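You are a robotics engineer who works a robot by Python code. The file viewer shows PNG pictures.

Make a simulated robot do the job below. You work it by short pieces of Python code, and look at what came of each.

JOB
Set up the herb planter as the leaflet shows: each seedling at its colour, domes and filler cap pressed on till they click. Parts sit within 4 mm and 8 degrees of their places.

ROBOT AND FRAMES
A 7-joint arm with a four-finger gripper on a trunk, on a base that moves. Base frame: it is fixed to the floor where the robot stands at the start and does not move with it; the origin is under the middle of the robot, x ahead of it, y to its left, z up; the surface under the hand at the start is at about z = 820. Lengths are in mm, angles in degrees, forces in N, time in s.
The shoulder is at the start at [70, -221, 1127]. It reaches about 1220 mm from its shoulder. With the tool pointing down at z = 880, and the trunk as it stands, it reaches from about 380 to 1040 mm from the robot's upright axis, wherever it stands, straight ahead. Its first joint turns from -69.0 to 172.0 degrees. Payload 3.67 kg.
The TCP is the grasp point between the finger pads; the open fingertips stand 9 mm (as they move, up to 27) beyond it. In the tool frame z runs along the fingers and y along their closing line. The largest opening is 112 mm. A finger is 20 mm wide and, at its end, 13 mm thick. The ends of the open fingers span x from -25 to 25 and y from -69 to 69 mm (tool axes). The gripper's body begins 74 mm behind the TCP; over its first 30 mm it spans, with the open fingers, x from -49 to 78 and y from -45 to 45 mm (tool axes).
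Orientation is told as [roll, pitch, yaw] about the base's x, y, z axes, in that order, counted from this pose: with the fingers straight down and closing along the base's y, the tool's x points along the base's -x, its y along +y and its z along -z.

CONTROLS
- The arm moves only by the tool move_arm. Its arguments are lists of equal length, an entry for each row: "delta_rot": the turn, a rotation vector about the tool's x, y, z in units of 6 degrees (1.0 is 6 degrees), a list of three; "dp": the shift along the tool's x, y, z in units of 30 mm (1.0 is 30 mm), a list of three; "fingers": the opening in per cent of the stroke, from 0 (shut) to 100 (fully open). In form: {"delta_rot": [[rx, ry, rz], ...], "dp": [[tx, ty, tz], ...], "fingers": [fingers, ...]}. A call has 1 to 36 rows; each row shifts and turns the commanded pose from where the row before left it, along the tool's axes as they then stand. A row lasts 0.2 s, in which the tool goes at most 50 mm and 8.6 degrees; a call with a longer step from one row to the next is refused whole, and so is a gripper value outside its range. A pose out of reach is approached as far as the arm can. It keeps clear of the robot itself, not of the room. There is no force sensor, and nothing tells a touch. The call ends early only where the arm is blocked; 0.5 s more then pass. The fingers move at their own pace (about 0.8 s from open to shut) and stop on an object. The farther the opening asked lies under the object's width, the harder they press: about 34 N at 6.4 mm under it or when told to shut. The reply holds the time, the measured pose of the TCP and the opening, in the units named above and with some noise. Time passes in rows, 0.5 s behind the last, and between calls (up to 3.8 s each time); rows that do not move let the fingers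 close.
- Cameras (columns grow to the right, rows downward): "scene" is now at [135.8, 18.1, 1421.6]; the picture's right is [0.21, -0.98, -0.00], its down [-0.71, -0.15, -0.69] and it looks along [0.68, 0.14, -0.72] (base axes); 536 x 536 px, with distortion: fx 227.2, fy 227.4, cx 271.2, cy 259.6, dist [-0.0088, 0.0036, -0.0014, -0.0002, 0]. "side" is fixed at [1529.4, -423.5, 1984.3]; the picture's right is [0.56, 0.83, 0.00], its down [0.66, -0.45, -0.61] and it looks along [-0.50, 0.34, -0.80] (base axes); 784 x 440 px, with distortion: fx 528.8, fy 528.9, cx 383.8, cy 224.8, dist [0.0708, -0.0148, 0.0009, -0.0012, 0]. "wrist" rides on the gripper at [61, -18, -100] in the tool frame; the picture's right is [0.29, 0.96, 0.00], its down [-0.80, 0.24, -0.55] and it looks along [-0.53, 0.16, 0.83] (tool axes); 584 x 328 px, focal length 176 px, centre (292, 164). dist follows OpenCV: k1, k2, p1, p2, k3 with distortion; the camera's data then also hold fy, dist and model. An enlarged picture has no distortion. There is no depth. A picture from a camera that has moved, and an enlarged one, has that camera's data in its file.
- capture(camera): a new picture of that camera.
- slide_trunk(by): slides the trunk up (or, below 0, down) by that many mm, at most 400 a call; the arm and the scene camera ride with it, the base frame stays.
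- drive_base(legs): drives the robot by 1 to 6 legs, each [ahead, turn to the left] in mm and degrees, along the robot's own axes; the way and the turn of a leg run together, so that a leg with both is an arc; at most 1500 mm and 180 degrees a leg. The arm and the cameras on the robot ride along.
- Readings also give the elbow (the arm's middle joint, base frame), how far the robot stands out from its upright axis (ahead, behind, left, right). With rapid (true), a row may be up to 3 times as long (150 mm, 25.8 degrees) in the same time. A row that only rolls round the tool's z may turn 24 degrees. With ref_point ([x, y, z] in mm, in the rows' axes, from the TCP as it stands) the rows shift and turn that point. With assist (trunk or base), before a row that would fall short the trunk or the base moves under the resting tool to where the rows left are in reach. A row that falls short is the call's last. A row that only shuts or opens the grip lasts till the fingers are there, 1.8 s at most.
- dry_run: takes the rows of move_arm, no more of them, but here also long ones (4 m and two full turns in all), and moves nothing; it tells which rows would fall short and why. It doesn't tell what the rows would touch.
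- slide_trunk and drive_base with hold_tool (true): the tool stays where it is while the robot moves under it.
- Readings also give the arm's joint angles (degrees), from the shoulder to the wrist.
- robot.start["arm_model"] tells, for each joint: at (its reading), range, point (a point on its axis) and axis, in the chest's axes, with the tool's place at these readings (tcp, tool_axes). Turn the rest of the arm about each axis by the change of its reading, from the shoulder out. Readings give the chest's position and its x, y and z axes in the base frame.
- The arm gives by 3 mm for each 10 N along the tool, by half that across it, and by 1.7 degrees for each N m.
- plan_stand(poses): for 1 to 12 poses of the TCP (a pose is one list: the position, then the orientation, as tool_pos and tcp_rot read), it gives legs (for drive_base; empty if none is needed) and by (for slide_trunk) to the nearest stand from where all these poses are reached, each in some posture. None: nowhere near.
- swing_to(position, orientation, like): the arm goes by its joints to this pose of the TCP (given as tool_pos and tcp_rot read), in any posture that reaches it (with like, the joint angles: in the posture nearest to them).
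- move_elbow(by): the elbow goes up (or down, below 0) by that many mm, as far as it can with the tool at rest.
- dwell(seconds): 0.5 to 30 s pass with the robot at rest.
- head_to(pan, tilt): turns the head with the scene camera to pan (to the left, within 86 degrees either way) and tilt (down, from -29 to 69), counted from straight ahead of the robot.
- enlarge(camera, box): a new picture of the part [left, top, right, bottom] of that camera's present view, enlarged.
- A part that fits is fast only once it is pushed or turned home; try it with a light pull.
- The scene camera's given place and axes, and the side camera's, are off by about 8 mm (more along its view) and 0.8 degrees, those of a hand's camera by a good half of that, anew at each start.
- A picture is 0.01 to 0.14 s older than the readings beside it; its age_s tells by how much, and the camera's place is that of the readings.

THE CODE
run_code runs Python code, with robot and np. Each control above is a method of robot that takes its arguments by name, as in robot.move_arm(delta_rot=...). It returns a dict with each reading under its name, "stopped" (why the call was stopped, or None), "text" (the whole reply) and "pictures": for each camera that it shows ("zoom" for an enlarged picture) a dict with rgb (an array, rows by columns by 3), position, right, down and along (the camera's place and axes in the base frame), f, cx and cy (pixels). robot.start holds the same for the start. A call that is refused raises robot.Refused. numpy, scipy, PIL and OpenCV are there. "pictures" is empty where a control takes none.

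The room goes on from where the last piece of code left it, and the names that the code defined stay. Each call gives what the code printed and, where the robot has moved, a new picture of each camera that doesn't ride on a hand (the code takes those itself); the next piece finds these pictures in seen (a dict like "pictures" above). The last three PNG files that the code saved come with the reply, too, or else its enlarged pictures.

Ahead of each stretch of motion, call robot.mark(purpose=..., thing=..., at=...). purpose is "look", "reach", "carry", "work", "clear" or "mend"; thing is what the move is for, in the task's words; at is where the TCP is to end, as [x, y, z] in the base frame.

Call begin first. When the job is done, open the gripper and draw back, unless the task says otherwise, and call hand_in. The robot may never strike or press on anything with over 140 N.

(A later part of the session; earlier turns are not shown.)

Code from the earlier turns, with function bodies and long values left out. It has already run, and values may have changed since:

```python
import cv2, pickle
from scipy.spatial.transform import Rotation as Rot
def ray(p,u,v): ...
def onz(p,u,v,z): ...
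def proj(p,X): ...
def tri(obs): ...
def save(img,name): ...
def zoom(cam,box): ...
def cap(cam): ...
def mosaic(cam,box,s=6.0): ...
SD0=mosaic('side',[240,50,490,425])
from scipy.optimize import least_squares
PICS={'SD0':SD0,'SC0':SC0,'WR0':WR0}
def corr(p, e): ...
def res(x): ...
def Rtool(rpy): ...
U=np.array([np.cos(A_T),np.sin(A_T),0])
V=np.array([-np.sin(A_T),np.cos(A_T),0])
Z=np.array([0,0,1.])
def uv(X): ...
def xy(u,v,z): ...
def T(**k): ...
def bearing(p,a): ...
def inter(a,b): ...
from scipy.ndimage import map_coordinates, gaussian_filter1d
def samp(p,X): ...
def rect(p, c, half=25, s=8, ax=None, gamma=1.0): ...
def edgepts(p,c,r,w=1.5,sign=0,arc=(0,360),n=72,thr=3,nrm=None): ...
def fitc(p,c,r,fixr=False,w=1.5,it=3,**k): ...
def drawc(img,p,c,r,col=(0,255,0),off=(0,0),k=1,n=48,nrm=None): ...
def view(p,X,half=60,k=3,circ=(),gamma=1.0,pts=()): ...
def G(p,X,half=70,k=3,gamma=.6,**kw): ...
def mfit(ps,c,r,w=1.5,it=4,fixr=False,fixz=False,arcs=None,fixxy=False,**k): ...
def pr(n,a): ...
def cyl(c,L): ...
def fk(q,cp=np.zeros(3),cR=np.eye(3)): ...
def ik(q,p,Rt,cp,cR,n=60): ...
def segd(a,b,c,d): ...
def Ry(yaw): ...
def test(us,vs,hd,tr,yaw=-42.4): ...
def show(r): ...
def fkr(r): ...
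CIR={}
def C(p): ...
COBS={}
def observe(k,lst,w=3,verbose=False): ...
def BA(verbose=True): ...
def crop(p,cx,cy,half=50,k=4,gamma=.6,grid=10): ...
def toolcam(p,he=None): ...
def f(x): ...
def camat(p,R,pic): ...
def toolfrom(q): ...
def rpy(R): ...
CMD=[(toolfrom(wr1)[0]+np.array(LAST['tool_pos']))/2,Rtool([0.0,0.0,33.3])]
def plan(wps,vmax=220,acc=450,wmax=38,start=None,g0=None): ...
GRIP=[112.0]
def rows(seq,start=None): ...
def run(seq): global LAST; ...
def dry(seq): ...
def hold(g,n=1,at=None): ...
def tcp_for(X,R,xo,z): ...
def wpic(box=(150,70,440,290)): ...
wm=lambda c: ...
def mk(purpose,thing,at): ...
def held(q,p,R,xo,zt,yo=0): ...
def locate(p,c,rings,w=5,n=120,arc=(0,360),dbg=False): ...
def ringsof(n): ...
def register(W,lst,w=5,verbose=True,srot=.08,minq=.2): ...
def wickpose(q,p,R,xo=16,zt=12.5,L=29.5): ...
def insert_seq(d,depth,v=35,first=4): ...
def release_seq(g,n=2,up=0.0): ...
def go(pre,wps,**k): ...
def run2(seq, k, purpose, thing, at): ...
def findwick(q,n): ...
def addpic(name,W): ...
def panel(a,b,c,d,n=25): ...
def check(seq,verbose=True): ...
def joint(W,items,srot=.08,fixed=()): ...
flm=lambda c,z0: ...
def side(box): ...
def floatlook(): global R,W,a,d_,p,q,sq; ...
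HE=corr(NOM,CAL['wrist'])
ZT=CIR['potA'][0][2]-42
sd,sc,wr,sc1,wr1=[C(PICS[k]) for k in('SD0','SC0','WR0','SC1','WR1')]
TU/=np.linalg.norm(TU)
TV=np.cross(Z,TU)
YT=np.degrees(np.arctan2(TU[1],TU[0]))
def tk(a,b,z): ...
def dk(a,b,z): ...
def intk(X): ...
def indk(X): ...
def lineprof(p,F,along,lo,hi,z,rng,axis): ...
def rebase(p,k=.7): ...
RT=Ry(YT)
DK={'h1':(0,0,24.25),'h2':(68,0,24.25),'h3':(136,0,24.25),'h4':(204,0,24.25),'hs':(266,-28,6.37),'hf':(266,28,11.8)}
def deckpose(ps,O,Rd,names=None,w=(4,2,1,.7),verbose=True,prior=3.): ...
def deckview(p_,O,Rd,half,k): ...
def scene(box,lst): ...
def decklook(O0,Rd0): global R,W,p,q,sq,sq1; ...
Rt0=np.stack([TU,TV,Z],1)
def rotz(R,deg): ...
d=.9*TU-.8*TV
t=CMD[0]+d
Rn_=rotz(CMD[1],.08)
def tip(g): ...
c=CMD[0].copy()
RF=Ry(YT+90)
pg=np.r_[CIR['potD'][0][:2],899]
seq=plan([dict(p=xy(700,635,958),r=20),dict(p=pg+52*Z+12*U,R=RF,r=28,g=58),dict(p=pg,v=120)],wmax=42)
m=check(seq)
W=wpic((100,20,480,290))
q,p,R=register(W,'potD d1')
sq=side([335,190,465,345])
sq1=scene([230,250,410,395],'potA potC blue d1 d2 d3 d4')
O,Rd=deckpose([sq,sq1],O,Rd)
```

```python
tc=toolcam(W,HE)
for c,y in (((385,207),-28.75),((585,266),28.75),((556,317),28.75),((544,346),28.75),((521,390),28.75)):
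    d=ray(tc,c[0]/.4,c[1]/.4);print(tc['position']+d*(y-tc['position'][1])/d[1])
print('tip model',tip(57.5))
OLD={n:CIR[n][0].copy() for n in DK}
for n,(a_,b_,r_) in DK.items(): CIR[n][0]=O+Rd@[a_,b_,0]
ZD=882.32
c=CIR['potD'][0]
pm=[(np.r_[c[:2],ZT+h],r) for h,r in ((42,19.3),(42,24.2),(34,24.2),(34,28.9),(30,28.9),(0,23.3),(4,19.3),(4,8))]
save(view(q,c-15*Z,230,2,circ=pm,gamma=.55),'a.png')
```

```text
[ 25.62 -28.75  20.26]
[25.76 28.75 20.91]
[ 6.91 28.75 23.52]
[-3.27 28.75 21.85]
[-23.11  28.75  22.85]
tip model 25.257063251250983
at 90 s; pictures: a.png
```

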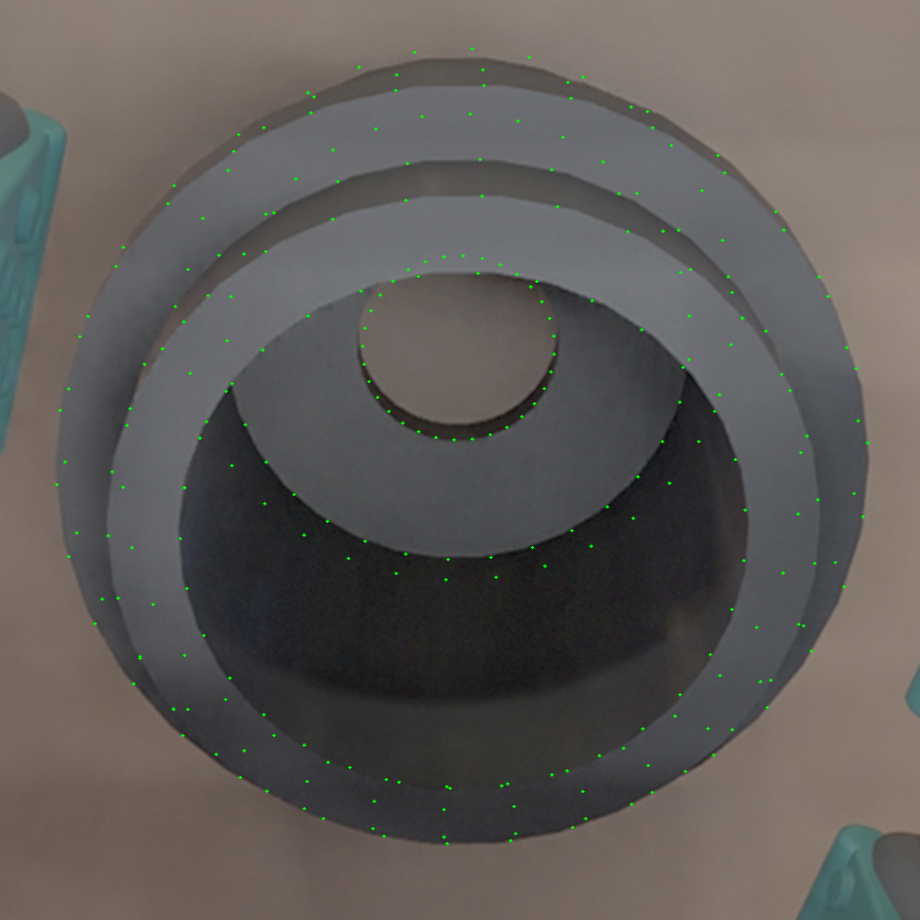

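```python
rebase(p)
def grasp(g,w_close,w_pre=None,n=2):
    seq=plan([dict(p=g+10*Z,v=70,r=6),dict(p=g,v=50,g=GRIP[0] if w_pre is None else w_pre)]);seq+=hold(w_close,n,seq[-1])
    return run(seq)
g=np.r_[CIR['potD'][0][:2],880.0]
grasp(g,39)
pp=np.r_[CIR['h3'][0][:2],948]
mk('carry','first pot',np.r_[pp[:2],913])
seq=plan([dict(p=np.r_[g[:2],978],r=30),dict(p=np.r_[pp[:2],975],r=18),dict(p=pp,v=90)]);seq+=hold(39,1,seq[-1])
m=check(seq);assert min(m)>20
run(seq)
def potlook(h,lst,zc=18.8):
    global W,q,p,R,sq,sq1
    W=wpic((100,20,480,290));q,p,R=register(W,lst,w=4)
    c=p+R@[0,0,zc]
    a=mfit([q],c,19.3,w=2,sign=1,thr=2);print('collar in tool',R.T@(a[0]-p),a[1:])
    a2=locate(q,c,[(19.3,1),(24.2,0)],w=2);print('wrist collar',intk(a2[0]),a2[1],'in tool',R.T@(a2[0]-p))
    f_=fitc(q,c-8*Z,28.9,w=1.5,fixr=True,arc=(0,360),thr=2);print('wrist flange',intk(f_[0]),f_[2:])
    fl_=locate(q,c-38*Z,[(8,0)],w=2);print('wrist floor hole',intk(fl_[0]),fl_[1])
    X=CIR[h][0];pq=proj(SD0|dict(f=528.8,cx=383.8,cy=224.8),X)[0]
    sq=side([pq[0]-65,pq[1]-50,pq[0]+65,pq[1]+23])
    s_=fitc(sq,c-8*Z,28.9,w=2,fixr=True,arc=(-60,60),thr=2);b_=fitc(sq,c-42*Z,22.5,w=2,arc=(-70,70),thr=3)
    print('side flange',intk(s_[0]),s_[2:],'bottom',intk(b_[0]),b_[1:]);print('hole',intk(X))
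    cc=[(a2[0],19.3),(a2[0]-8*Z,28.9),(a2[0]-42*Z,22.5),(X,24.25)]
    save(np.hstack([view(q,c-25*Z,300,1.2,circ=cc,gamma=.6),view(sq,c-25*Z,120,3,circ=cc,gamma=.6)]),'a.png')
    return a2[0]
c=potlook('h3','h1 h2 h3 h4 hf hs')
```

```text
5 rows; t 92.1 cmd [482.49 585.25 880.  ] meas-cmd [-1.09  1.19  2.5 ] rot [0.0, -0.1, 47.5] [ 0.    0.   47.79] w 46.8 q [103.4, 11.0, 49.0, 107.4, 92.7, 49.8, -103.7] stop None
  elbow [ 822.89  445.56 1409.6 ] forearm-leaflet 161 chest z 1316.0
clear: forearm 110 hand 52 wall 178 q [ 111.   36.   45.  107.   98.   54. -132.] err 0.0
14 rows; t 95.1 cmd [745.04 601.46 948.  ] meas-cmd [-2.49  2.73 -1.6 ] rot [0.1, -0.1, 47.5] [ 0.    0.   47.79] w 46.4 q [110.2, 35.1, 44.6, 106.9, 98.2, 53.9, -131.8] stop None
  elbow [ 990.66  303.93 1444.2 ] forearm-leaflet 162 chest z 1316.9
e-e0 [-0.93 -0.09  0.59  0.    0.    0.01] res [('h1', 0.97, [0.06, -0.01]), ('h2', 0.6, [-0.05, -0.03]), ('h3', 0.47, [-0.13, -0.03]), ('h4', 0.72, [-0.0, -0.0]), ('hf', 0.98, [0.15, 0.07]), ('hs', 0.87, [-0.08, -0.02])]
tool [743.65 604.75 945.56] [ 0.1  -0.17 47.5 ] minus cmd [-1.39  3.29 -2.44]
Traceback (most recent call last):
  File "code66", line 27, in <module>
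    c=potlook('h3','h1 h2 h3 h4 hf hs')
  File "code66", line 16, in potlook
    a=mfit([q],c,19.3,w=2,sign=1,thr=2);print('collar in tool',R.T@(a[0]-p),a[1:])
  File "code15", line 16, in mfit
    s=least_squares(f,[*c,r],loss='cauchy',f_scale=.2)
  File "code15", line 15, in f
    return np.concatenate(o)
           ~~~~~~~~~~~~~~^^^
ValueError: need at least one array to concatenate
at 95 s; pictures: scene, side, 796_zoom.png, 797_zoom.png, 798_zoom.png
```

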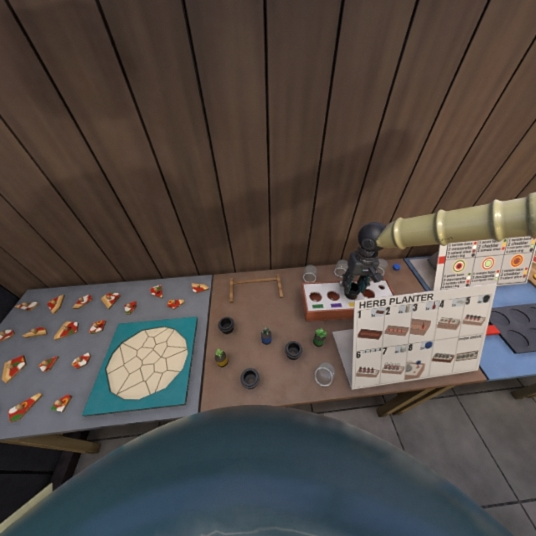

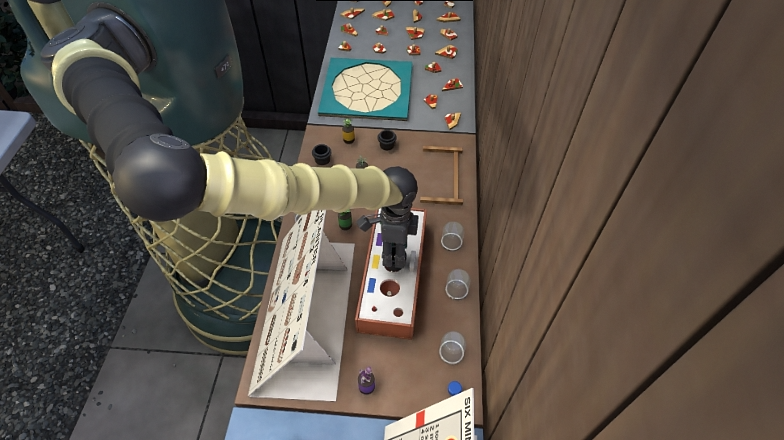

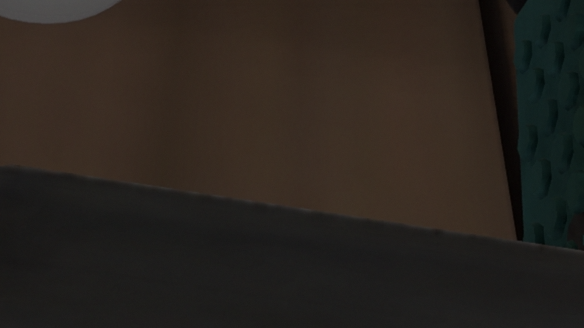

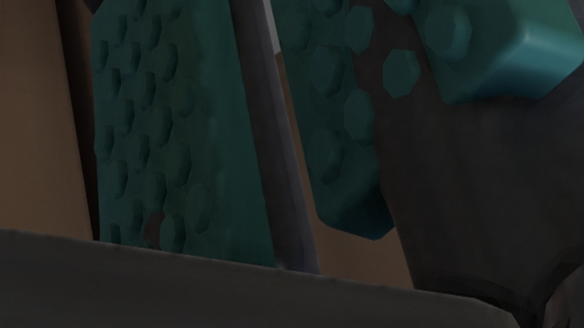

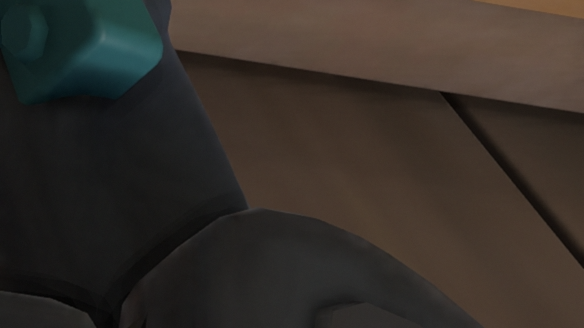

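```python
c=p+R@[0,0,18.8];X=CIR['h3'][0]
sq=side([330,215,460,288])
cc=[(c,19.3),(c-8*Z,28.9),(c-42*Z,22.5),(X,24.25)]
save(np.hstack([view(q,c-25*Z,300,1.3,circ=cc,gamma=.5),view(sq,c-25*Z,130,3,circ=cc,gamma=.5)]),'a.png')
```

```text
at 95 s; pictures: a.png
```

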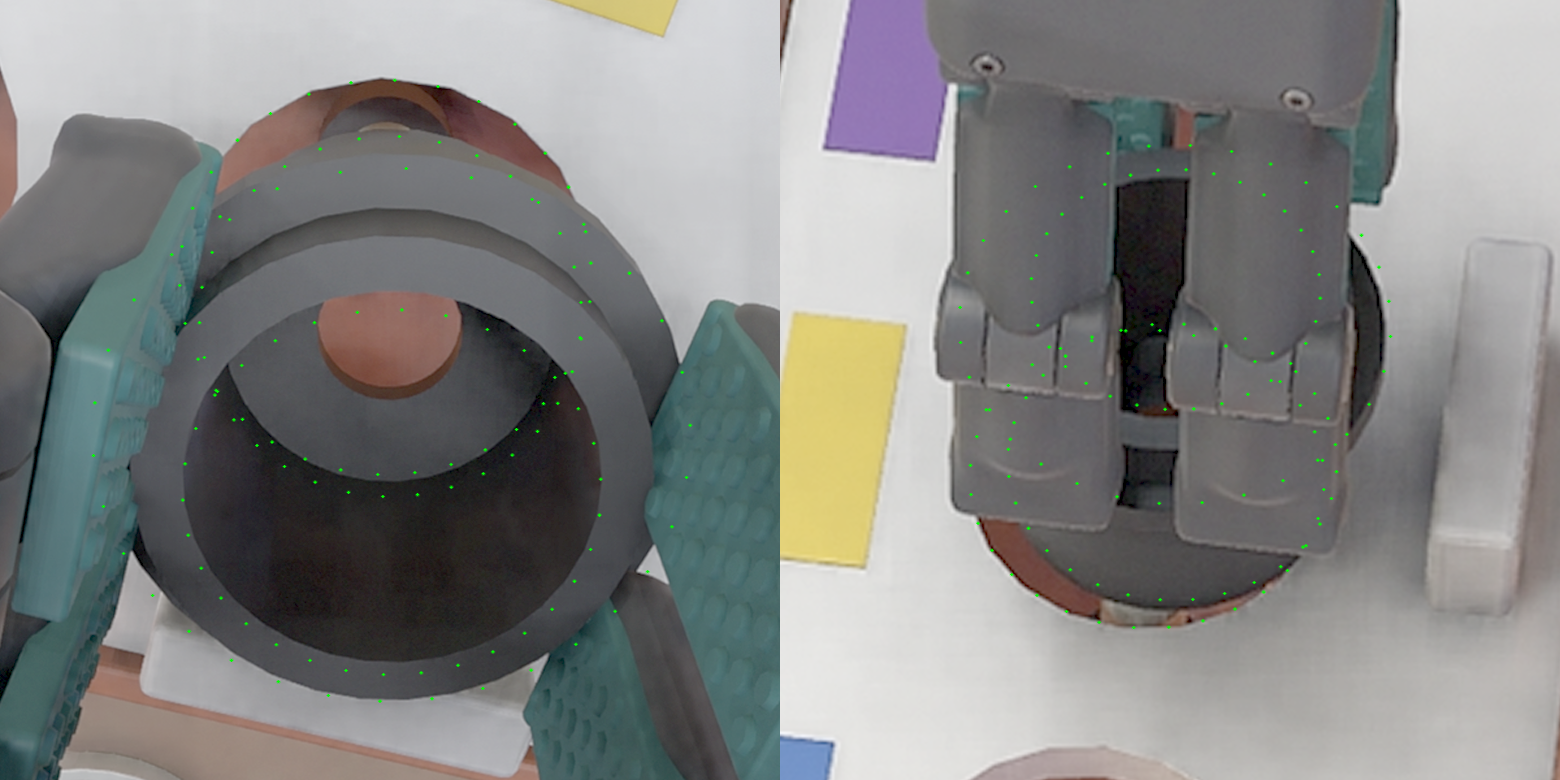

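```python
def redges(p,c,r,nrm,w,sg=0,arc=(0,360),n=90,thr=5):
    th=np.radians(np.linspace(arc[0],arc[1],n,endpoint=False));a=U-nrm*(U@nrm);a/=np.linalg.norm(a);b=np.cross(nrm,a)
    D=np.cos(th)[:,None]*a+np.sin(th)[:,None]*b;rr=r+np.arange(-w-.8,w+.81,.05)
    im=np.sqrt(samp(p,c+D[:,None,:]*rr[None,:,None])+2)*16
    g=gaussian_filter1d(im,4,axis=1,order=1)*20;m=np.linalg.norm(g,axis=2)/1.732 if sg==0 else sg*g.mean(2)
    m=m[:,16:-16];rr=rr[16:-16];k=m.argmax(1);ok=(m.max(1)>thr)&(k>0)&(k<len(rr)-1)
    return (c+D*rr[k][:,None])[ok]
def fitbody(items,c,nrm=Z,ws=(2,1.2,.7,.5),stilt=1.,sz=3.,verbose=True):
    """items: (pic, height along axis, radius, sign, arc)"""
    c=np.array(c,float);nrm=np.array(nrm,float)
    for w in ws:
        E=[(np.array(p_['position']),redges(p_,c+h*nrm,r,nrm,w,sg,arc),h,r) for p_,h,r,sg,arc in items]
        def f(x,raw=False):
            n_=nrm+x[3]*U*np.pi/180+x[4]*V*np.pi/180;n_/=np.linalg.norm(n_);c_=c+x[:3];o=[]
            for O_,e,h,r in E:
                if len(e)==0:o.append(np.zeros(0));continue
                cc=c_+h*n_;t=((cc-O_)@n_)/((e-O_)@n_);o.append(np.linalg.norm(O_+(e-O_)*t[:,None]-cc,axis=1)-r)
            if raw:return o
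            return np.concatenate(o+[np.array([x[2]/sz,np.degrees(n_@U)/stilt,np.degrees(n_@V)/stilt])*.15])
        s=least_squares(f,np.zeros(5),loss='cauchy',f_scale=.2);raw=f(s.x,True)
        c=c+s.x[:3];nrm=nrm+(s.x[3]*U+s.x[4]*V)*np.pi/180;nrm/=np.linalg.norm(nrm)
    if verbose: print('fit',[(len(o),round(float(np.median(o)),2),round(float(np.median(abs(o))),2)) if len(o) else 0 for o in raw],'tilt(TU,TV)',np.degrees([nrm@TU,nrm@TV]))
    return c,nrm
def toward(p_,X,half=70):
    d=uv(p_['position']-X);a=np.degrees(np.arctan2(d[1],d[0]));return (a-half,a+half)
def away(p_,X,half=70):
    a,b=toward(p_,X,half);return (a+180,b+180)
def potfit(q,sq,c0):
    best=max(((locate(q,c0+dz*Z,[(19.3,1)],w=2.5)) for dz in (-3,-1.5,0,1.5,3)),key=lambda a:a[1]);c=best[0]
    it=[(q,0,19.3,1,(0,360)),(q,0,24.2,0,toward(q,c,45)),(q,-8,28.9,0,toward(q,c,40)),(q,-38,8.1,0,away(q,c,80)),(q,-38,19.3,-1,away(q,c,50))]
    c,n_=fitbody(it,c)
    return c,n_
c,n_=potfit(q,sq,p+R@[0,0,20.5]);print('collar top',intk(c),'in tool',R.T@(c-p),'bottom',intk(c-42*n_),'hole',intk(X))
b_=fitc(sq,c-42*n_,22.5,w=2,arc=(-50,50),thr=3);print('side bottom',intk(b_[0]),b_[1:]);b_=fitc(q,c-42*n_,22.5,w=1.5,arc=(240,300),thr=3,fixr=True);print('wrist bottom',intk(b_[0]),b_[1:])
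cc=[(c,19.3),(c-8*n_,28.9),(c-42*n_,22.5),(c-38*n_,8),(X,24.25)]
save(np.hstack([view(q,c-25*Z,300,1.3,circ=cc,gamma=.5),view(sq,c-25*Z,130,3,circ=cc,gamma=.5)]),'a.png')
```

```text
fit [(85, 0.06, 0.06), (90, 0.02, 0.03), (69, -0.08, 0.08), (80, 0.13, 0.13), (90, -0.09, 0.09)] tilt(TU,TV) [-0.12 -0.6 ]
collar top [134.62   3.14 925.53] in tool [ 0.89 -0.22 20.03] bottom [134.71   3.58 883.53] hole [136.     0.76 882.3 ]
side bottom [135.31   3.91 883.53] (np.float64(22.579035579876695), 0.05745463007224316, 69)
wrist bottom [134.61   3.47 883.53] (22.5, 0.11400293109638326, 68)
at 95 s; pictures: a.png
```

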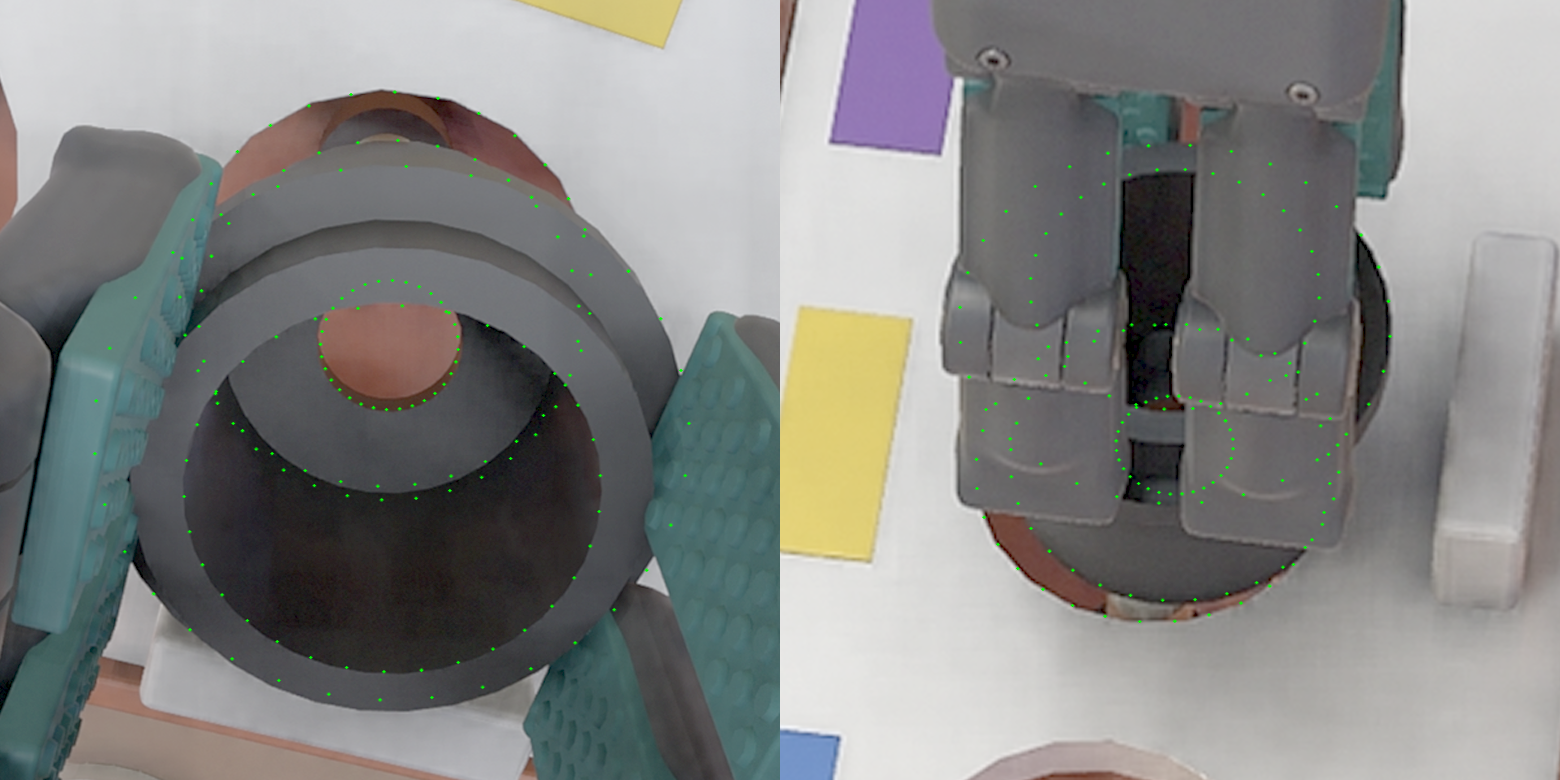

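```python
def lower(d,depth,first=1.0,v=45,g=None):
    g=GRIP[0] if g is None else g
    t=CMD[0]+np.r_[d[:2],0]
    pre=[(t-first*Z,CMD[1].copy(),g)]
    return go(pre,[dict(p=t-min(7,depth/2)*Z,v=22,r=0),dict(p=t-depth*Z,v=v)])
d=1.0*TU-2.6*TV
run(lower(d,883.3-852.3+2.5,first=0))
def potseat(lst,zc):
    global W,q,p,R
    W=wpic((100,20,480,290));q,p,R=register(W,lst,w=4)
    c,n_=potfit(q,None,p+R@[0.5,0,zc]);print('collar top',intk(c),'in tool',R.T@(c-p),'seated at',ZD+12)
    cc=[(c,19.3),(c-8*n_,28.9),(c-38*n_,8)]
    save(view(q,c-15*Z,330,1,circ=cc,gamma=.5),'a.png');return c
c=potseat('h1 h2 h4 hf hs',20)
```

```text
6 rows; t 96.8 cmd [745.9  598.81 914.5 ] meas-cmd [-1.21  1.32  1.8 ] rot [0.0, -0.1, 47.5] [ 0.    0.   47.79] w 45.7 q [108.0, 34.6, 43.7, 106.2, 96.2, 52.0, -130.9] stop None
  elbow [ 991.44  308.82 1431.3 ] forearm-leaflet 141 chest z 1317.0
e-e0 [-0.62  0.34  0.39 -0.   -0.01  0.01] res [('h1', 0.98, [0.02, -0.03]), ('h2', 0.49, [-0.09, -0.07]), ('h4', 0.72, [0.03, -0.04]), ('hf', 0.85, [0.07, 0.09]), ('hs', 0.39, [-0.11, -0.0])]
tool [745.37 600.73 915.73] [ 0.06 -0.13 47.47] minus cmd [-0.54  1.92  1.23]
fit [(87, 0.01, 0.04), (85, 0.01, 0.04), (69, -0.04, 0.09), (85, 0.15, 0.15), (90, -0.09, 0.09)] tilt(TU,TV) [-0.24  0.28]
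collar top [136.56  -0.73 895.92] in tool [ 0.82 -0.21 19.8 ] seated at 894.32
at 97 s; pictures: scene, side, a.png
```

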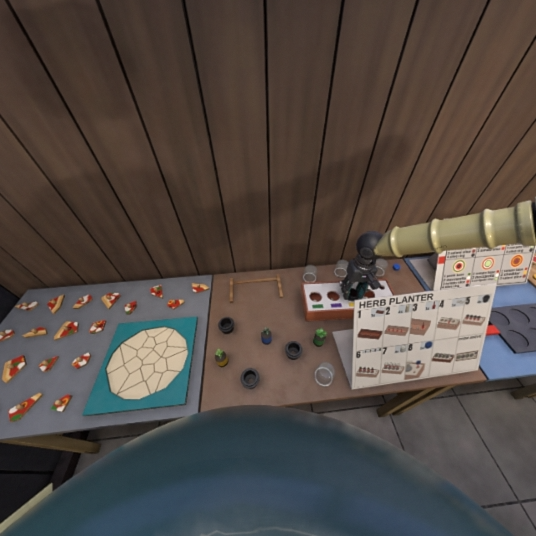

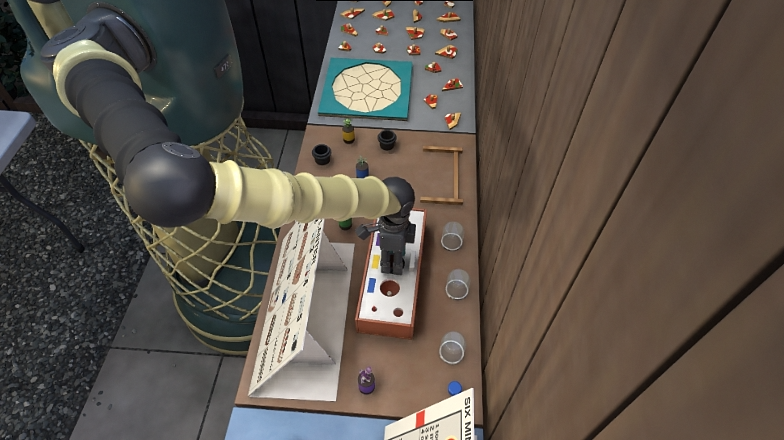

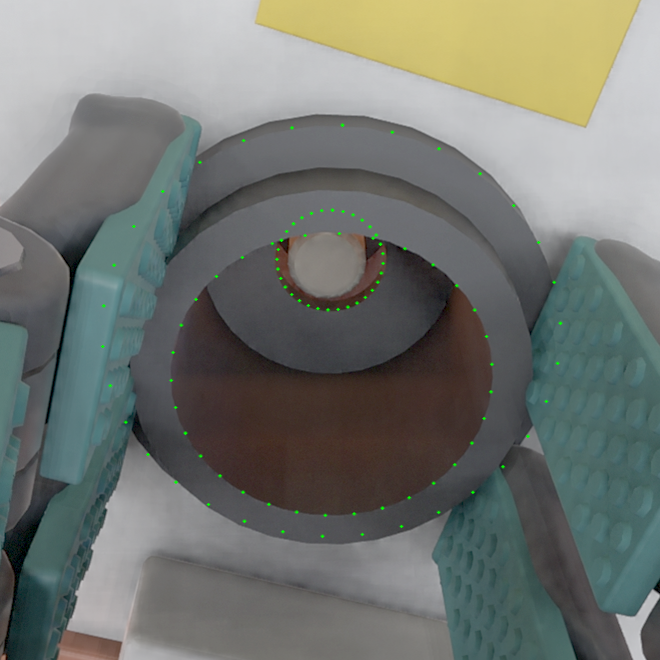

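```python
def letgo(thing,g,up,settle=None,relieve=0.,n=1,v=130):
    c=CMD[0].copy();pre=[]
    if settle is not None: c=c+settle;pre=[(c.copy(),CMD[1].copy(),GRIP[0])]
    pre+=[(c+relieve*Z,CMD[1].copy(),g)]*n
    mk('clear',thing,np.r_[c[:2],up])
    return run(go(pre,[dict(p=np.r_[c[:2],up],v=v)]))
letgo('first pot',57,945,settle=.9*TV-1.5*Z,relieve=1.,n=2)
W=wpic((100,20,480,290));q,p,R=register(W,'h1 h2 h4 hf hs',w=4)
c3,_=potfit(q,None,np.r_[CIR['h3'][0][:2],894.5]);print('pot 3 top',intk(c3))
rebase(p,.5)
pg=np.r_[CIR['potB'][0][:2],899]
seq=plan([dict(p=xy(700,598,962),r=25),dict(p=pg+55*Z+25*U,R=RT,r=35,g=58),dict(p=pg,v=120)],wmax=42)
m=check(seq);assert min(m)>20
mk('reach','second pot',np.r_[pg[:2],880])
run(seq)
W=wpic((100,20,480,290));q,p,R=register(W,'potB blue')
save(cv2.resize(W['rgb'],None,fx=.3,fy=.3,interpolation=cv2.INTER_AREA),'a.png')
```

```text
6 rows; t 98.7 cmd [745.95 599.71 945.  ] meas-cmd [-0.96  1.96 -0.6 ] rot [0.0, -0.1, 47.9] [ 0.    0.   47.79] w 56.9 q [110.2, 35.5, 44.4, 107.3, 97.8, 53.8, -131.9] stop None
  elbow [ 993.82  298.63 1445.3 ] forearm-leaflet 159 chest z 1316.8
e-e0 [ 0.19  0.49 -0.45 -0.01  0.01  0.06] res [('h1', 0.82, [0.11, -0.13]), ('h2', 0.57, [-0.06, -0.07]), ('h4', 0.53, [-0.01, -0.02]), ('hf', 0.99, [0.08, 0.09]), ('hs', 0.84, [-0.06, 0.05])]
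tool [745.63 601.51 944.18] [ 0.07 -0.14 47.8 ] minus cmd [-0.32  1.8  -0.82]
fit [(65, -0.06, 0.12), (12, 0.28, 0.28), (90, 0.04, 0.08), (89, 0.23, 0.23), (90, -0.1, 0.1)] tilt(TU,TV) [-0.14 -0.26]
pot 3 top [137.31  -1.51 897.52]
clear: forearm 109 hand 40 wall 179 q [107.  -6.  51. 107.  98.  46.   0.] err 0.0
17 rows; t 102.5 cmd [320.1 536.3 899. ] meas-cmd [-3.58 -0.07 -0.7 ] rot [0.0, 0.1, -42.2] [  0.     0.   -42.21] w 56.9 q [107.3, -6.6, 50.8, 107.2, 97.7, 46.4, 0.0] stop None
  elbow [ 665.85  483.05 1446.9 ] forearm-leaflet 260 chest z 1316.2
skip potB 0.04
e-e0 [ 0.5   0.04  0.18  0.    0.01 -0.  ] res [('blue', 0.44, [0.04, -0.15])]
tool [317.46 537.38 898.09] [ -0.     0.09 -42.22] minus cmd [-2.64  1.07 -0.91]
at 102 s; pictures: scene, side, a.png
```

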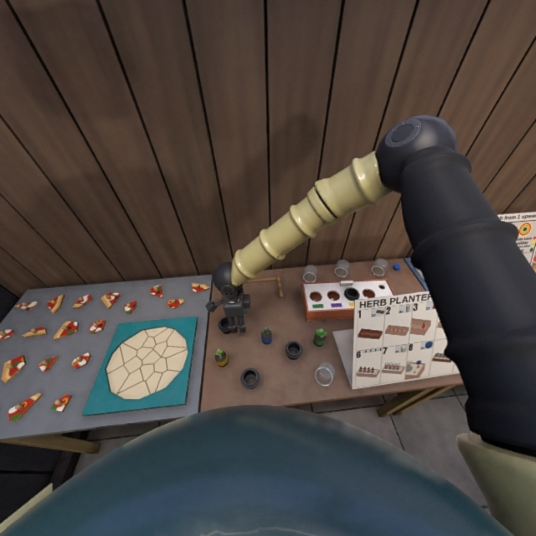

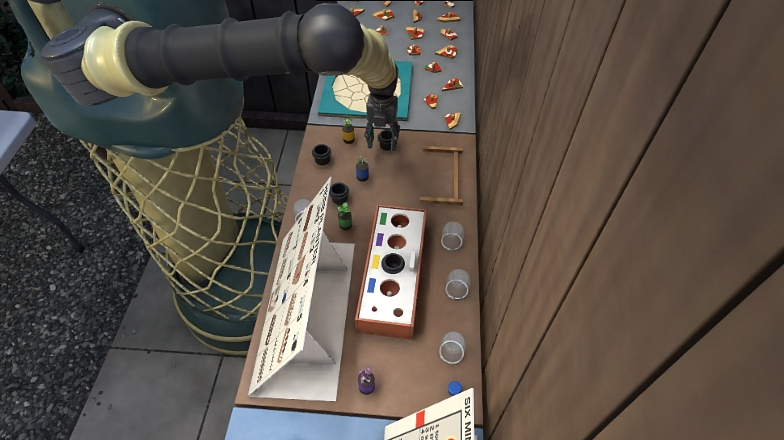

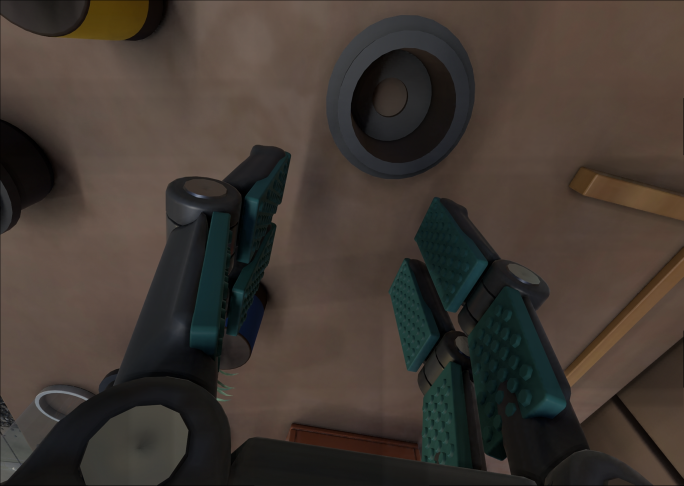

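```python
sq=side([290,110,490,420]);S1=mosaic('scene',[200,250,430,400]);sq1=register(S1,'potA potC yellow blue d1 d2 d3 d4 h1 h2 hf',w=3)
c0=onz(q,411/.3,103/.3,861.2);cB,nB=potfit(q,None,c0);print('potB now',uv(cB),'was',uv(CIR['potB'][0]))
print('in WR2',uv(locate(C(PICS['WR2']),cB,ringsof('potB'),w=4)[0]),'in SC1',locate(sc1,cB,ringsof('potB'),w=4)[1],locate(sc1,CIR['potB'][0],ringsof('potB'),w=4)[1])
for n in 'potA potC yellow blue green purple d1 d2 d3 d4'.split():
    a=locate(sq,CIR[n][0],ringsof(n),w=4);print(n,(uv(a[0])-uv(CIR[n][0]))[:2],round(a[1],2))
X=np.r_[CIR['h3'][0][:2],895.]
c3,n3=fitbody([(sq,0,19.3,1,(0,360)),(sq,0,24.2,0,(0,360)),(sq,-8,28.9,0,away(sq,X,90)),(sq1,0,19.3,1,(60,220)),(sq1,-8,28.9,0,(60,160))],X,ws=(3,2,1,.6));print('pot3',intk(c3))
cc=[(c3,19.3),(c3,24.2),(c3-8*n3,28.9),(c3-12*n3,28.9)]
save(np.hstack([view(sq,c3,100,4,circ=cc,gamma=.5),view(sq1,c3,66.7,6,circ=cc,gamma=.5)[:800]]),'a.png')
```

```text
e-e0 [ 0.35  0.09 -0.01 -0.    0.    0.01] res [('potA', 0.9, [-0.02, -0.08]), ('potC', 0.9, [-0.01, 0.05]), ('yellow', 0.78, [0.0, -0.09]), ('blue', 0.75, [-0.1, 0.01]), ('d1', 0.71, [0.03, -0.04]), ('d2', 0.64, [0.05, -0.08]), ('d3', 0.57, [0.08, -0.05]), ('d4', 1.0, [-0.0, 0.19]), ('h1', 0.75, [0.06, -0.09]), ('h2', 0.73, [0.07, 0.01]), ('hf', 0.66, [0.02, -0.03])]
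fit [(90, 0.05, 0.05), (90, -0.0, 0.05), (90, -0.05, 0.05), (86, -0.35, 0.35), (90, 0.05, 0.05)] tilt(TU,TV) [0.16 0.41]
potB now [268.91 547.01 861.44] was [320.1  536.3  861.22]
in WR2 [269.08 547.58 861.44] in SC1 0 0.8416666666666667
potA [-0.06 -0.14] 0.88
potC [ 0.17 -0.03] 0.91
yellow [ 0.23 -0.15] 0.69
blue [ 0.22 -0.11] 0.65
green [0.31 0.08] 0.72
purple [ 0.07 -0.01] 0.82
d1 [0.   0.06] 0.98
d2 [0.01 0.02] 0.99
d3 [0. 0.] 1.0
d4 [-0.22 -0.04] 0.38
fit [(90, 0.01, 0.05), (84, 0.05, 0.06), (85, -0.05, 0.1), (90, 0.03, 0.1), (69, -0.09, 0.1)] tilt(TU,TV) [-0.01  0.28]
pot3 [137.28  -0.17 895.27]
at 102 s; pictures: a.png
```

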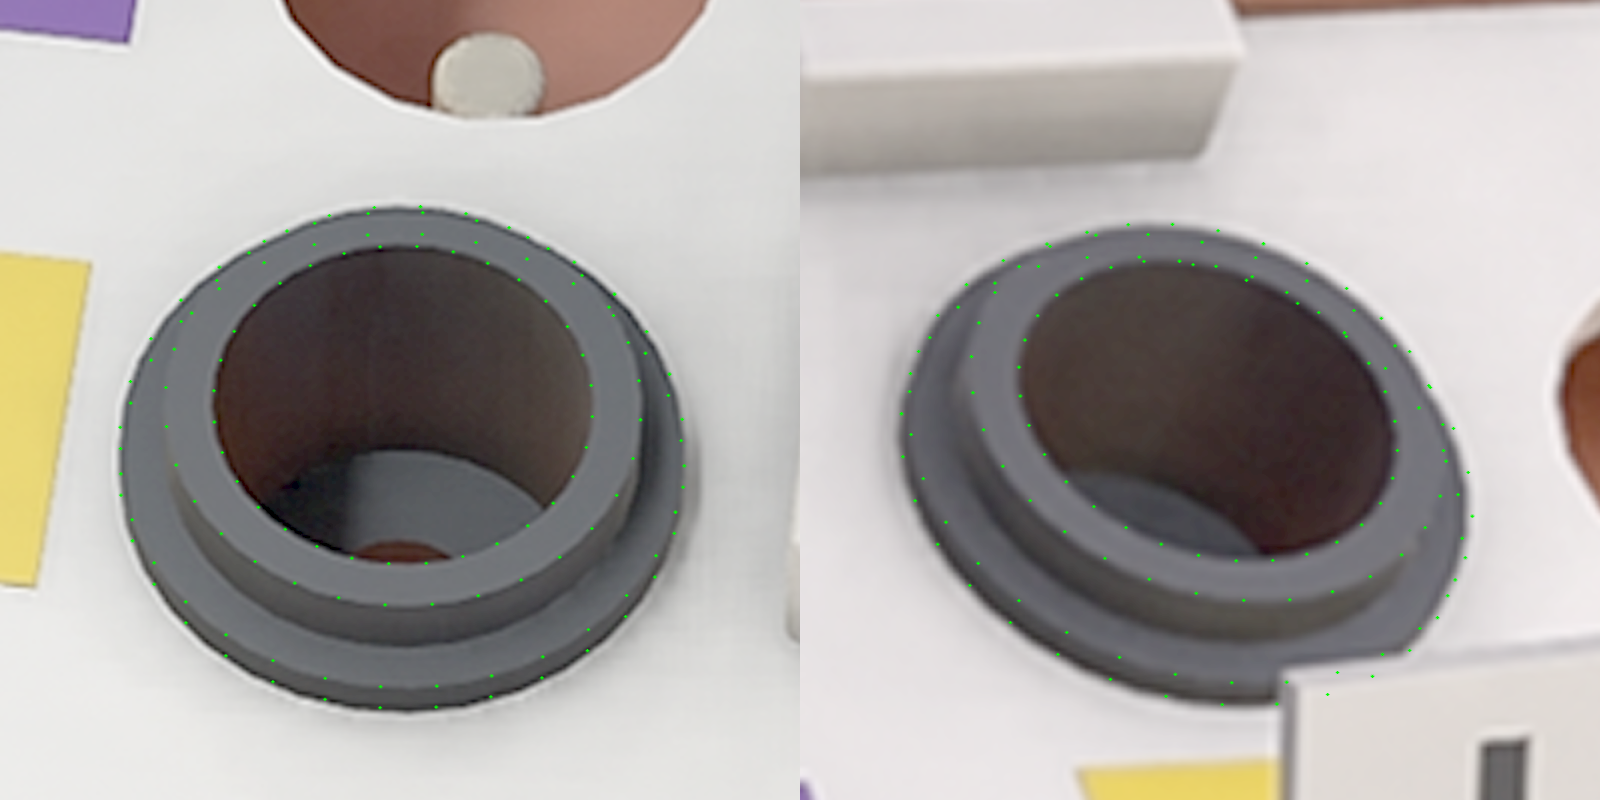

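```python
CIR['potB'][0]=np.r_[cB[:2],861.22];COBS.pop('potB',None)
CIR['p3']=[c3,19.3,'pot',{}]
rebase(p)
g=np.r_[cB[:2],880.0]
mk('reach','second pot',g)
seq=plan([dict(p=g+19*Z,v=110,r=10),dict(p=g+8*Z,v=40,r=0),dict(p=g,v=40)])
run(seq)
W=wpic((160,50,420,230));q,p,R=register(W,'potB blue');print('pot in tool',R.T@(CIR['potB'][0]-p))
save(cv2.resize(W['rgb'],None,fx=.4,fy=.4,interpolation=cv2.INTER_AREA),'a.png')
```

```text
6 rows; t 104.3 cmd [268.91 547.01 880.  ] meas-cmd [ 0.31  0.7  -0.6 ] rot [0.0, 0.1, -42.2] [  0.     0.   -42.21] w 56.9 q [105.0, -11.5, 51.5, 101.6, 99.3, 47.1, -0.2] stop None
  elbow [ 620.82  491.75 1426.  ] forearm-leaflet 276 chest z 1314.4
skip blue 0
e-e0 [ 0.13  0.08  0.01 -0.    0.    0.  ] res [('potB', 0.94, [-0.0, -0.01])]
tool [269.44 548.3  878.88] [  0.02   0.07 -42.2 ] minus cmd [ 0.53  1.28 -1.12]
pot in tool [ 0.44 -1.32 17.66]
at 104 s; pictures: scene, side, a.png
```

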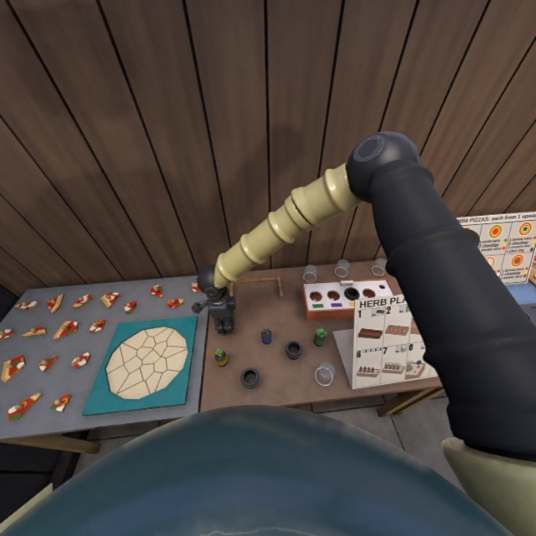

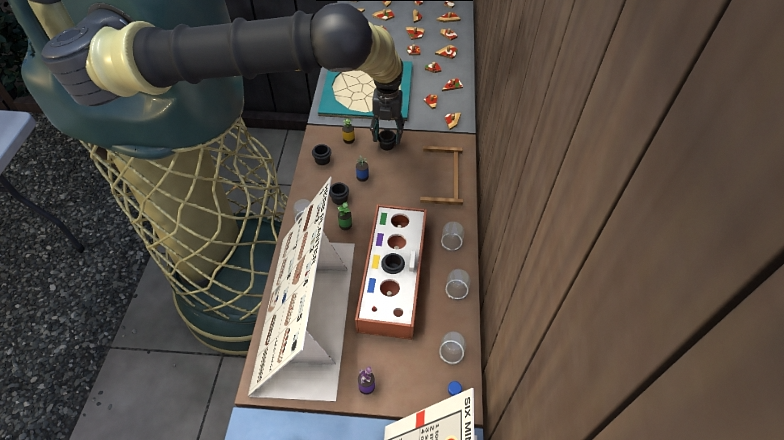

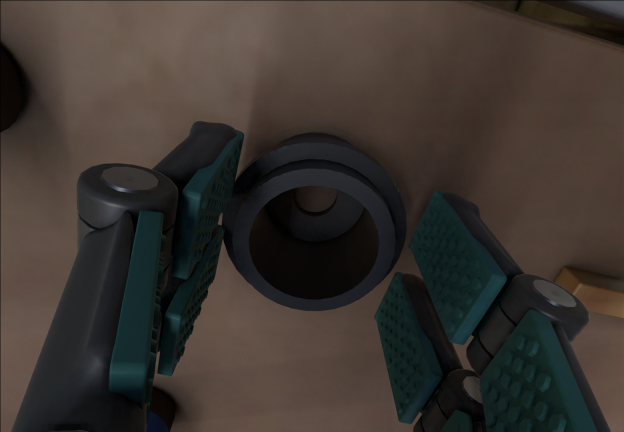

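```python
rebase(p,.4)
run(hold(40,2,(CMD[0]+.6*Z-.5*V,CMD[1])))
def potcarry(name,h,via=(),R_=None,ztr=975):
    pp=np.r_[CIR[h][0][:2],950]-.4*TV
    mk('carry',name,np.r_[pp[:2],913])
    seq=plan([dict(p=np.r_[CMD[0][:2],ztr],r=40)]+list(via)+[dict(p=np.r_[pp[:2],ztr-3],r=20,R=RT if R_ is None else R_),dict(p=pp,v=90)]);seq+=hold(GRIP[0],1,seq[-1])
    m=check(seq);assert min(m)>20
    return run(seq)
def potlook(h,lst,zc=19):
    global W,q,p,R
    W=wpic((100,20,480,290));q,p,R=register(W,lst,w=4)
    c,n_=potfit(q,None,p+R@[0.5,0,zc]);X=CIR[h][0]
    print('collar in tool',R.T@(c-p),'bottom',intk(c-42*n_),'hole',intk(X))
    cc=[(c,19.3),(c-8*n_,28.9),(c-42*n_,22.5),(c-38*n_,8),(X,24.25)]
    save(view(q,c-25*Z,300,1.1,circ=cc,gamma=.5),'a.png');return c,n_,X-(c-42*n_)
potcarry('second pot','h1')
c,n_,d=potlook('h1','h1 h2 p3 h4 d1')
```

```text
2 rows; t 105.1 cmd [269.12 547.03 880.15] meas-cmd [ 0.53 -0.63  2.25] rot [-0.1, 0.2, -42.2] [  0.     0.   -42.21] w 46.3 q [105.1, -11.4, 51.7, 101.7, 99.5, 47.2, -0.4] stop None
  elbow [ 623.51  490.98 1423.4 ] forearm-leaflet 277 chest z 1314.4
clear: forearm 125 hand 105 wall 171 q [112.  22.  45. 109. 101.  50. -30.] err 0.0
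15 rows; t 108.4 cmd [609.21 608.3  950.  ] meas-cmd [ 0.79 -1.23  0.6 ] rot [-0.1, 0.0, -42.2] [  0.     0.   -42.21] w 46.3 q [111.4, 22.1, 45.2, 108.9, 100.4, 50.5, -29.6] stop None
  elbow [ 906.29  375.9  1471.2 ] forearm-leaflet 177 chest z 1315.5
e-e0 [ 0.82  0.    1.1   0.01 -0.01 -0.04] res [('h1', 0.48, [0.01, -0.14]), ('h2', 0.76, [-0.02, -0.07]), ('p3', 0.93, [-0.14, -0.04]), ('h4', 0.85, [0.12, -0.09]), ('d1', 0.99, [0.02, 0.14])]
tool [610.57 607.82 949.04] [ -0.07  -0.05 -42.19] minus cmd [ 1.36 -0.48 -0.96]
fit [(83, 0.06, 0.06), (90, 0.04, 0.06), (75, -0.08, 0.08), (75, 0.12, 0.13), (82, -0.09, 0.09)] tilt(TU,TV) [0.1  0.12]
collar in tool [ 0.66 -0.2  20.08] bottom [  0.68  -0.25 886.97] hole [  0.     0.87 882.32]
at 108 s; pictures: scene, side, a.png
```

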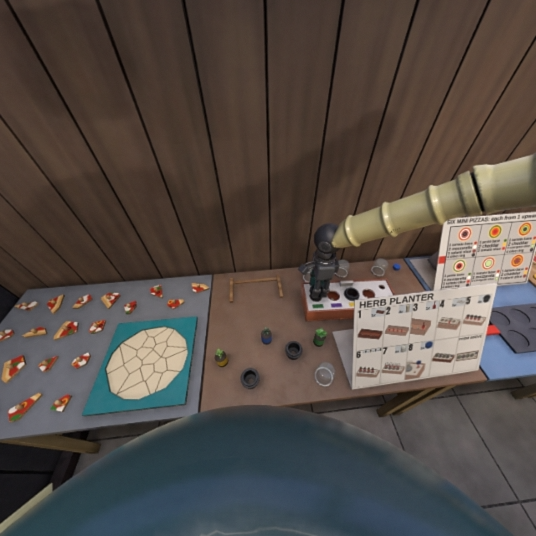

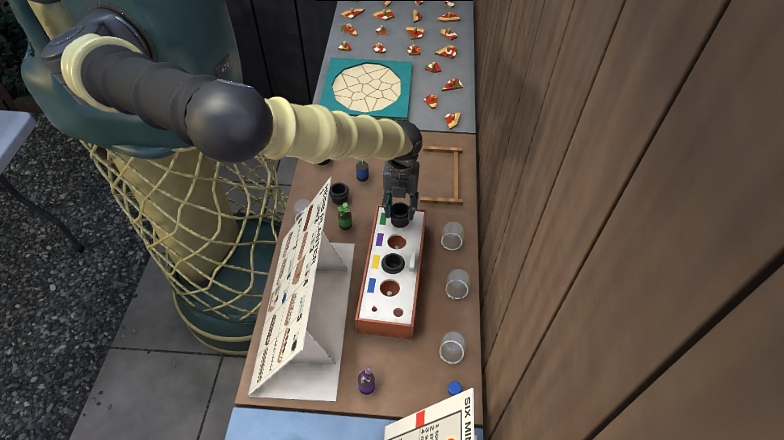

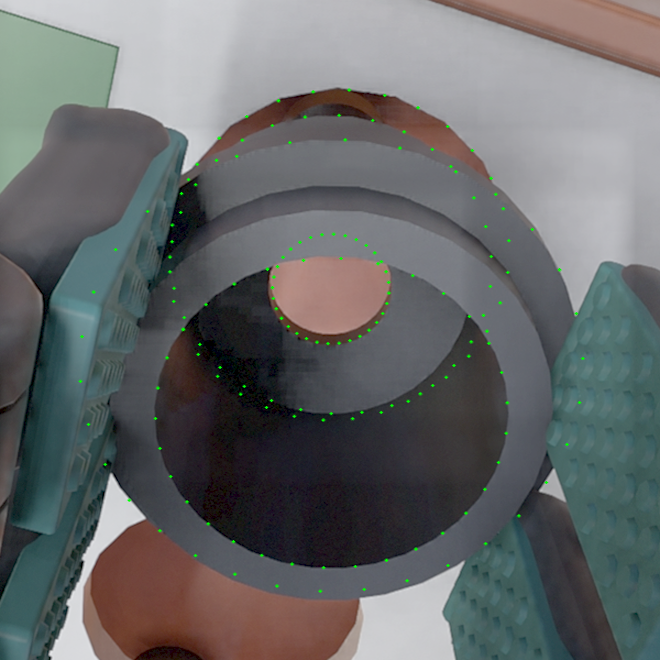

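```python
def lower(d,depth,first=1.0,v=55,g=None,slow=9):
    g=GRIP[0] if g is None else g
    t=CMD[0]+np.r_[d[:2],0]
    return plan([dict(p=t-first*Z,v=20,r=1),dict(p=t-min(slow,depth/2)*Z,v=25,r=0),dict(p=t-depth*Z,v=v)])
run(lower(.7*(d-.3*TV),(c-42*n_)[2]-853.3+2))
c=potseat('h2 p3 h4 d1',20)
```

```text
5 rows; t 109.6 cmd [608.77 608.89 914.33] meas-cmd [-0.3  -1.53  0.87] rot [-0.1, 0.0, -42.2] [  0.     0.   -42.21] w 45.5 q [108.8, 21.0, 44.1, 107.6, 98.2, 48.6, -28.4] stop None
  elbow [ 899.81  390.49 1450.8 ] forearm-leaflet 158 chest z 1315.6
e-e0 [ 0.16  0.54  0.5  -0.01 -0.02 -0.06] res [('h2', 0.98, [-0.12, -0.25]), ('p3', 0.93, [-0.18, -0.06]), ('h4', 0.2, [0.49, -0.12]), ('d1', 0.83, [0.07, 0.19])]
tool [609.65 607.51 915.3 ] [ -0.12  -0.08 -42.2 ] minus cmd [ 0.88 -1.38  0.97]
fit [(90, -0.04, 0.15), (88, -0.02, 0.06), (33, 0.28, 0.36), (86, -0.01, 0.01), (27, 0.01, 0.16)] tilt(TU,TV) [2.19 0.91]
collar top [ -0.93  -0.76 897.12] in tool [ 1.43 -0.43 18.18] seated at 894.32
at 110 s; pictures: scene, side, a.png
```

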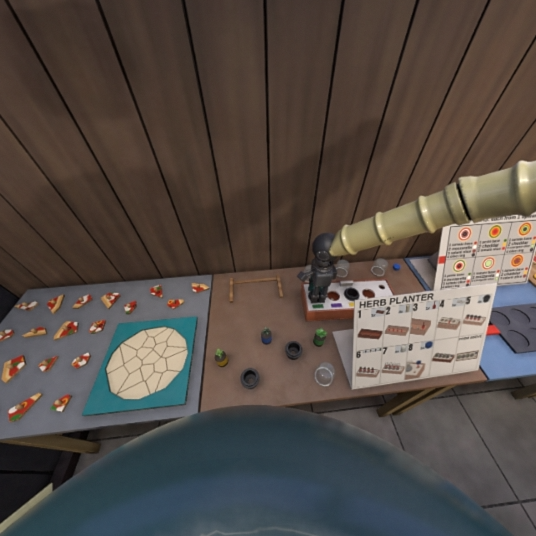

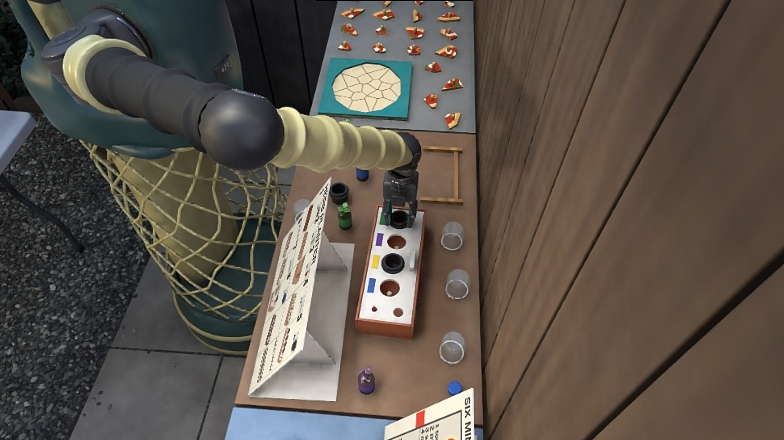

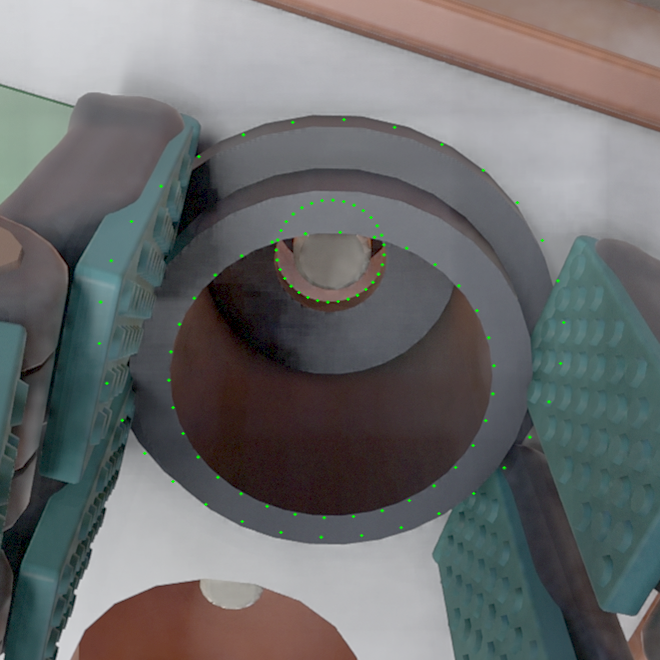

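```python
letgo('second pot',57,945,settle=.8*TV-.7*Z,relieve=1.,n=2)
def recheck(names,box=(200,250,430,400),ref='yellow blue d1 d2 d3 d4'):
    global sq1
    S1=mosaic('scene',list(box));sq1=register(S1,ref,w=3,verbose=False);ok=True
    for n in names.split():
        a=locate(sq1,CIR[n][0],ringsof(n),w=4);dd=(uv(a[0])-uv(CIR[n][0]))[:2];print(n,dd,round(a[1],2),end='; ')
        ok&=a[1]>.3 and np.linalg.norm(dd)<2
    print();return ok
assert recheck('potC potA')
pg=np.r_[CIR['potC'][0][:2],897]
seq=plan([dict(p=xy(585,590,955),r=20),dict(p=xy(505,520,958),r=50,g=58),dict(p=pg+50*Z,r=25),dict(p=pg,v=120)])
m=check(seq);assert min(m)>20
mk('reach','third pot',np.r_[pg[:2],880])
run(seq)
W=wpic((130,30,450,260));q,p,R=register(W,'potC green d4');print('pot in tool',R.T@(CIR['potC'][0]-p))
save(cv2.resize(W['rgb'],None,fx=.3,fy=.3,interpolation=cv2.INTER_AREA),'a.png')
```

```text
6 rows; t 111.5 cmd [608.81 609.69 945.  ] meas-cmd [ 1.9 -0.5 -0.2] rot [-0.1, 0.0, -42.2] [  0.     0.   -42.21] w 56.8 q [111.4, 21.7, 44.7, 108.5, 100.8, 49.9, -29.9] stop None
  elbow [ 901.57  375.67 1470.2 ] forearm-leaflet 176 chest z 1315.1
potC [0.05 0.02] 0.9; potA [ 0.01 -0.08] 0.93; 
clear: forearm 86 hand 78 wall 174 q [111.  11.  42. 129.  79.  44.   9.] err 0.0
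10 rows; t 113.9 cmd [495.6  429.61 897.  ] meas-cmd [ 0.46 -0.39 -0.8 ] rot [-0.1, 0.0, -42.2] [  0.     0.   -42.21] w 56.8 q [110.4, 11.5, 41.9, 128.7, 78.5, 43.9, 8.7] stop None
  elbow [ 824.66  428.04 1468.6 ] forearm-leaflet 137 chest z 1315.2
e-e0 [ 0.14  0.31  0.42  0.   -0.    0.  ] res [('potC', 0.93, [-0.03, -0.04]), ('green', 0.51, [0.26, 0.18]), ('d4', 0.29, [-0.0, 0.05])]
tool [497.06 429.95 895.27] [ -0.09  -0.05 -42.24] minus cmd [ 1.46  0.34 -1.73]
pot in tool [ 1.47 -0.36 34.05]
at 114 s; pictures: scene, side, a.png
```

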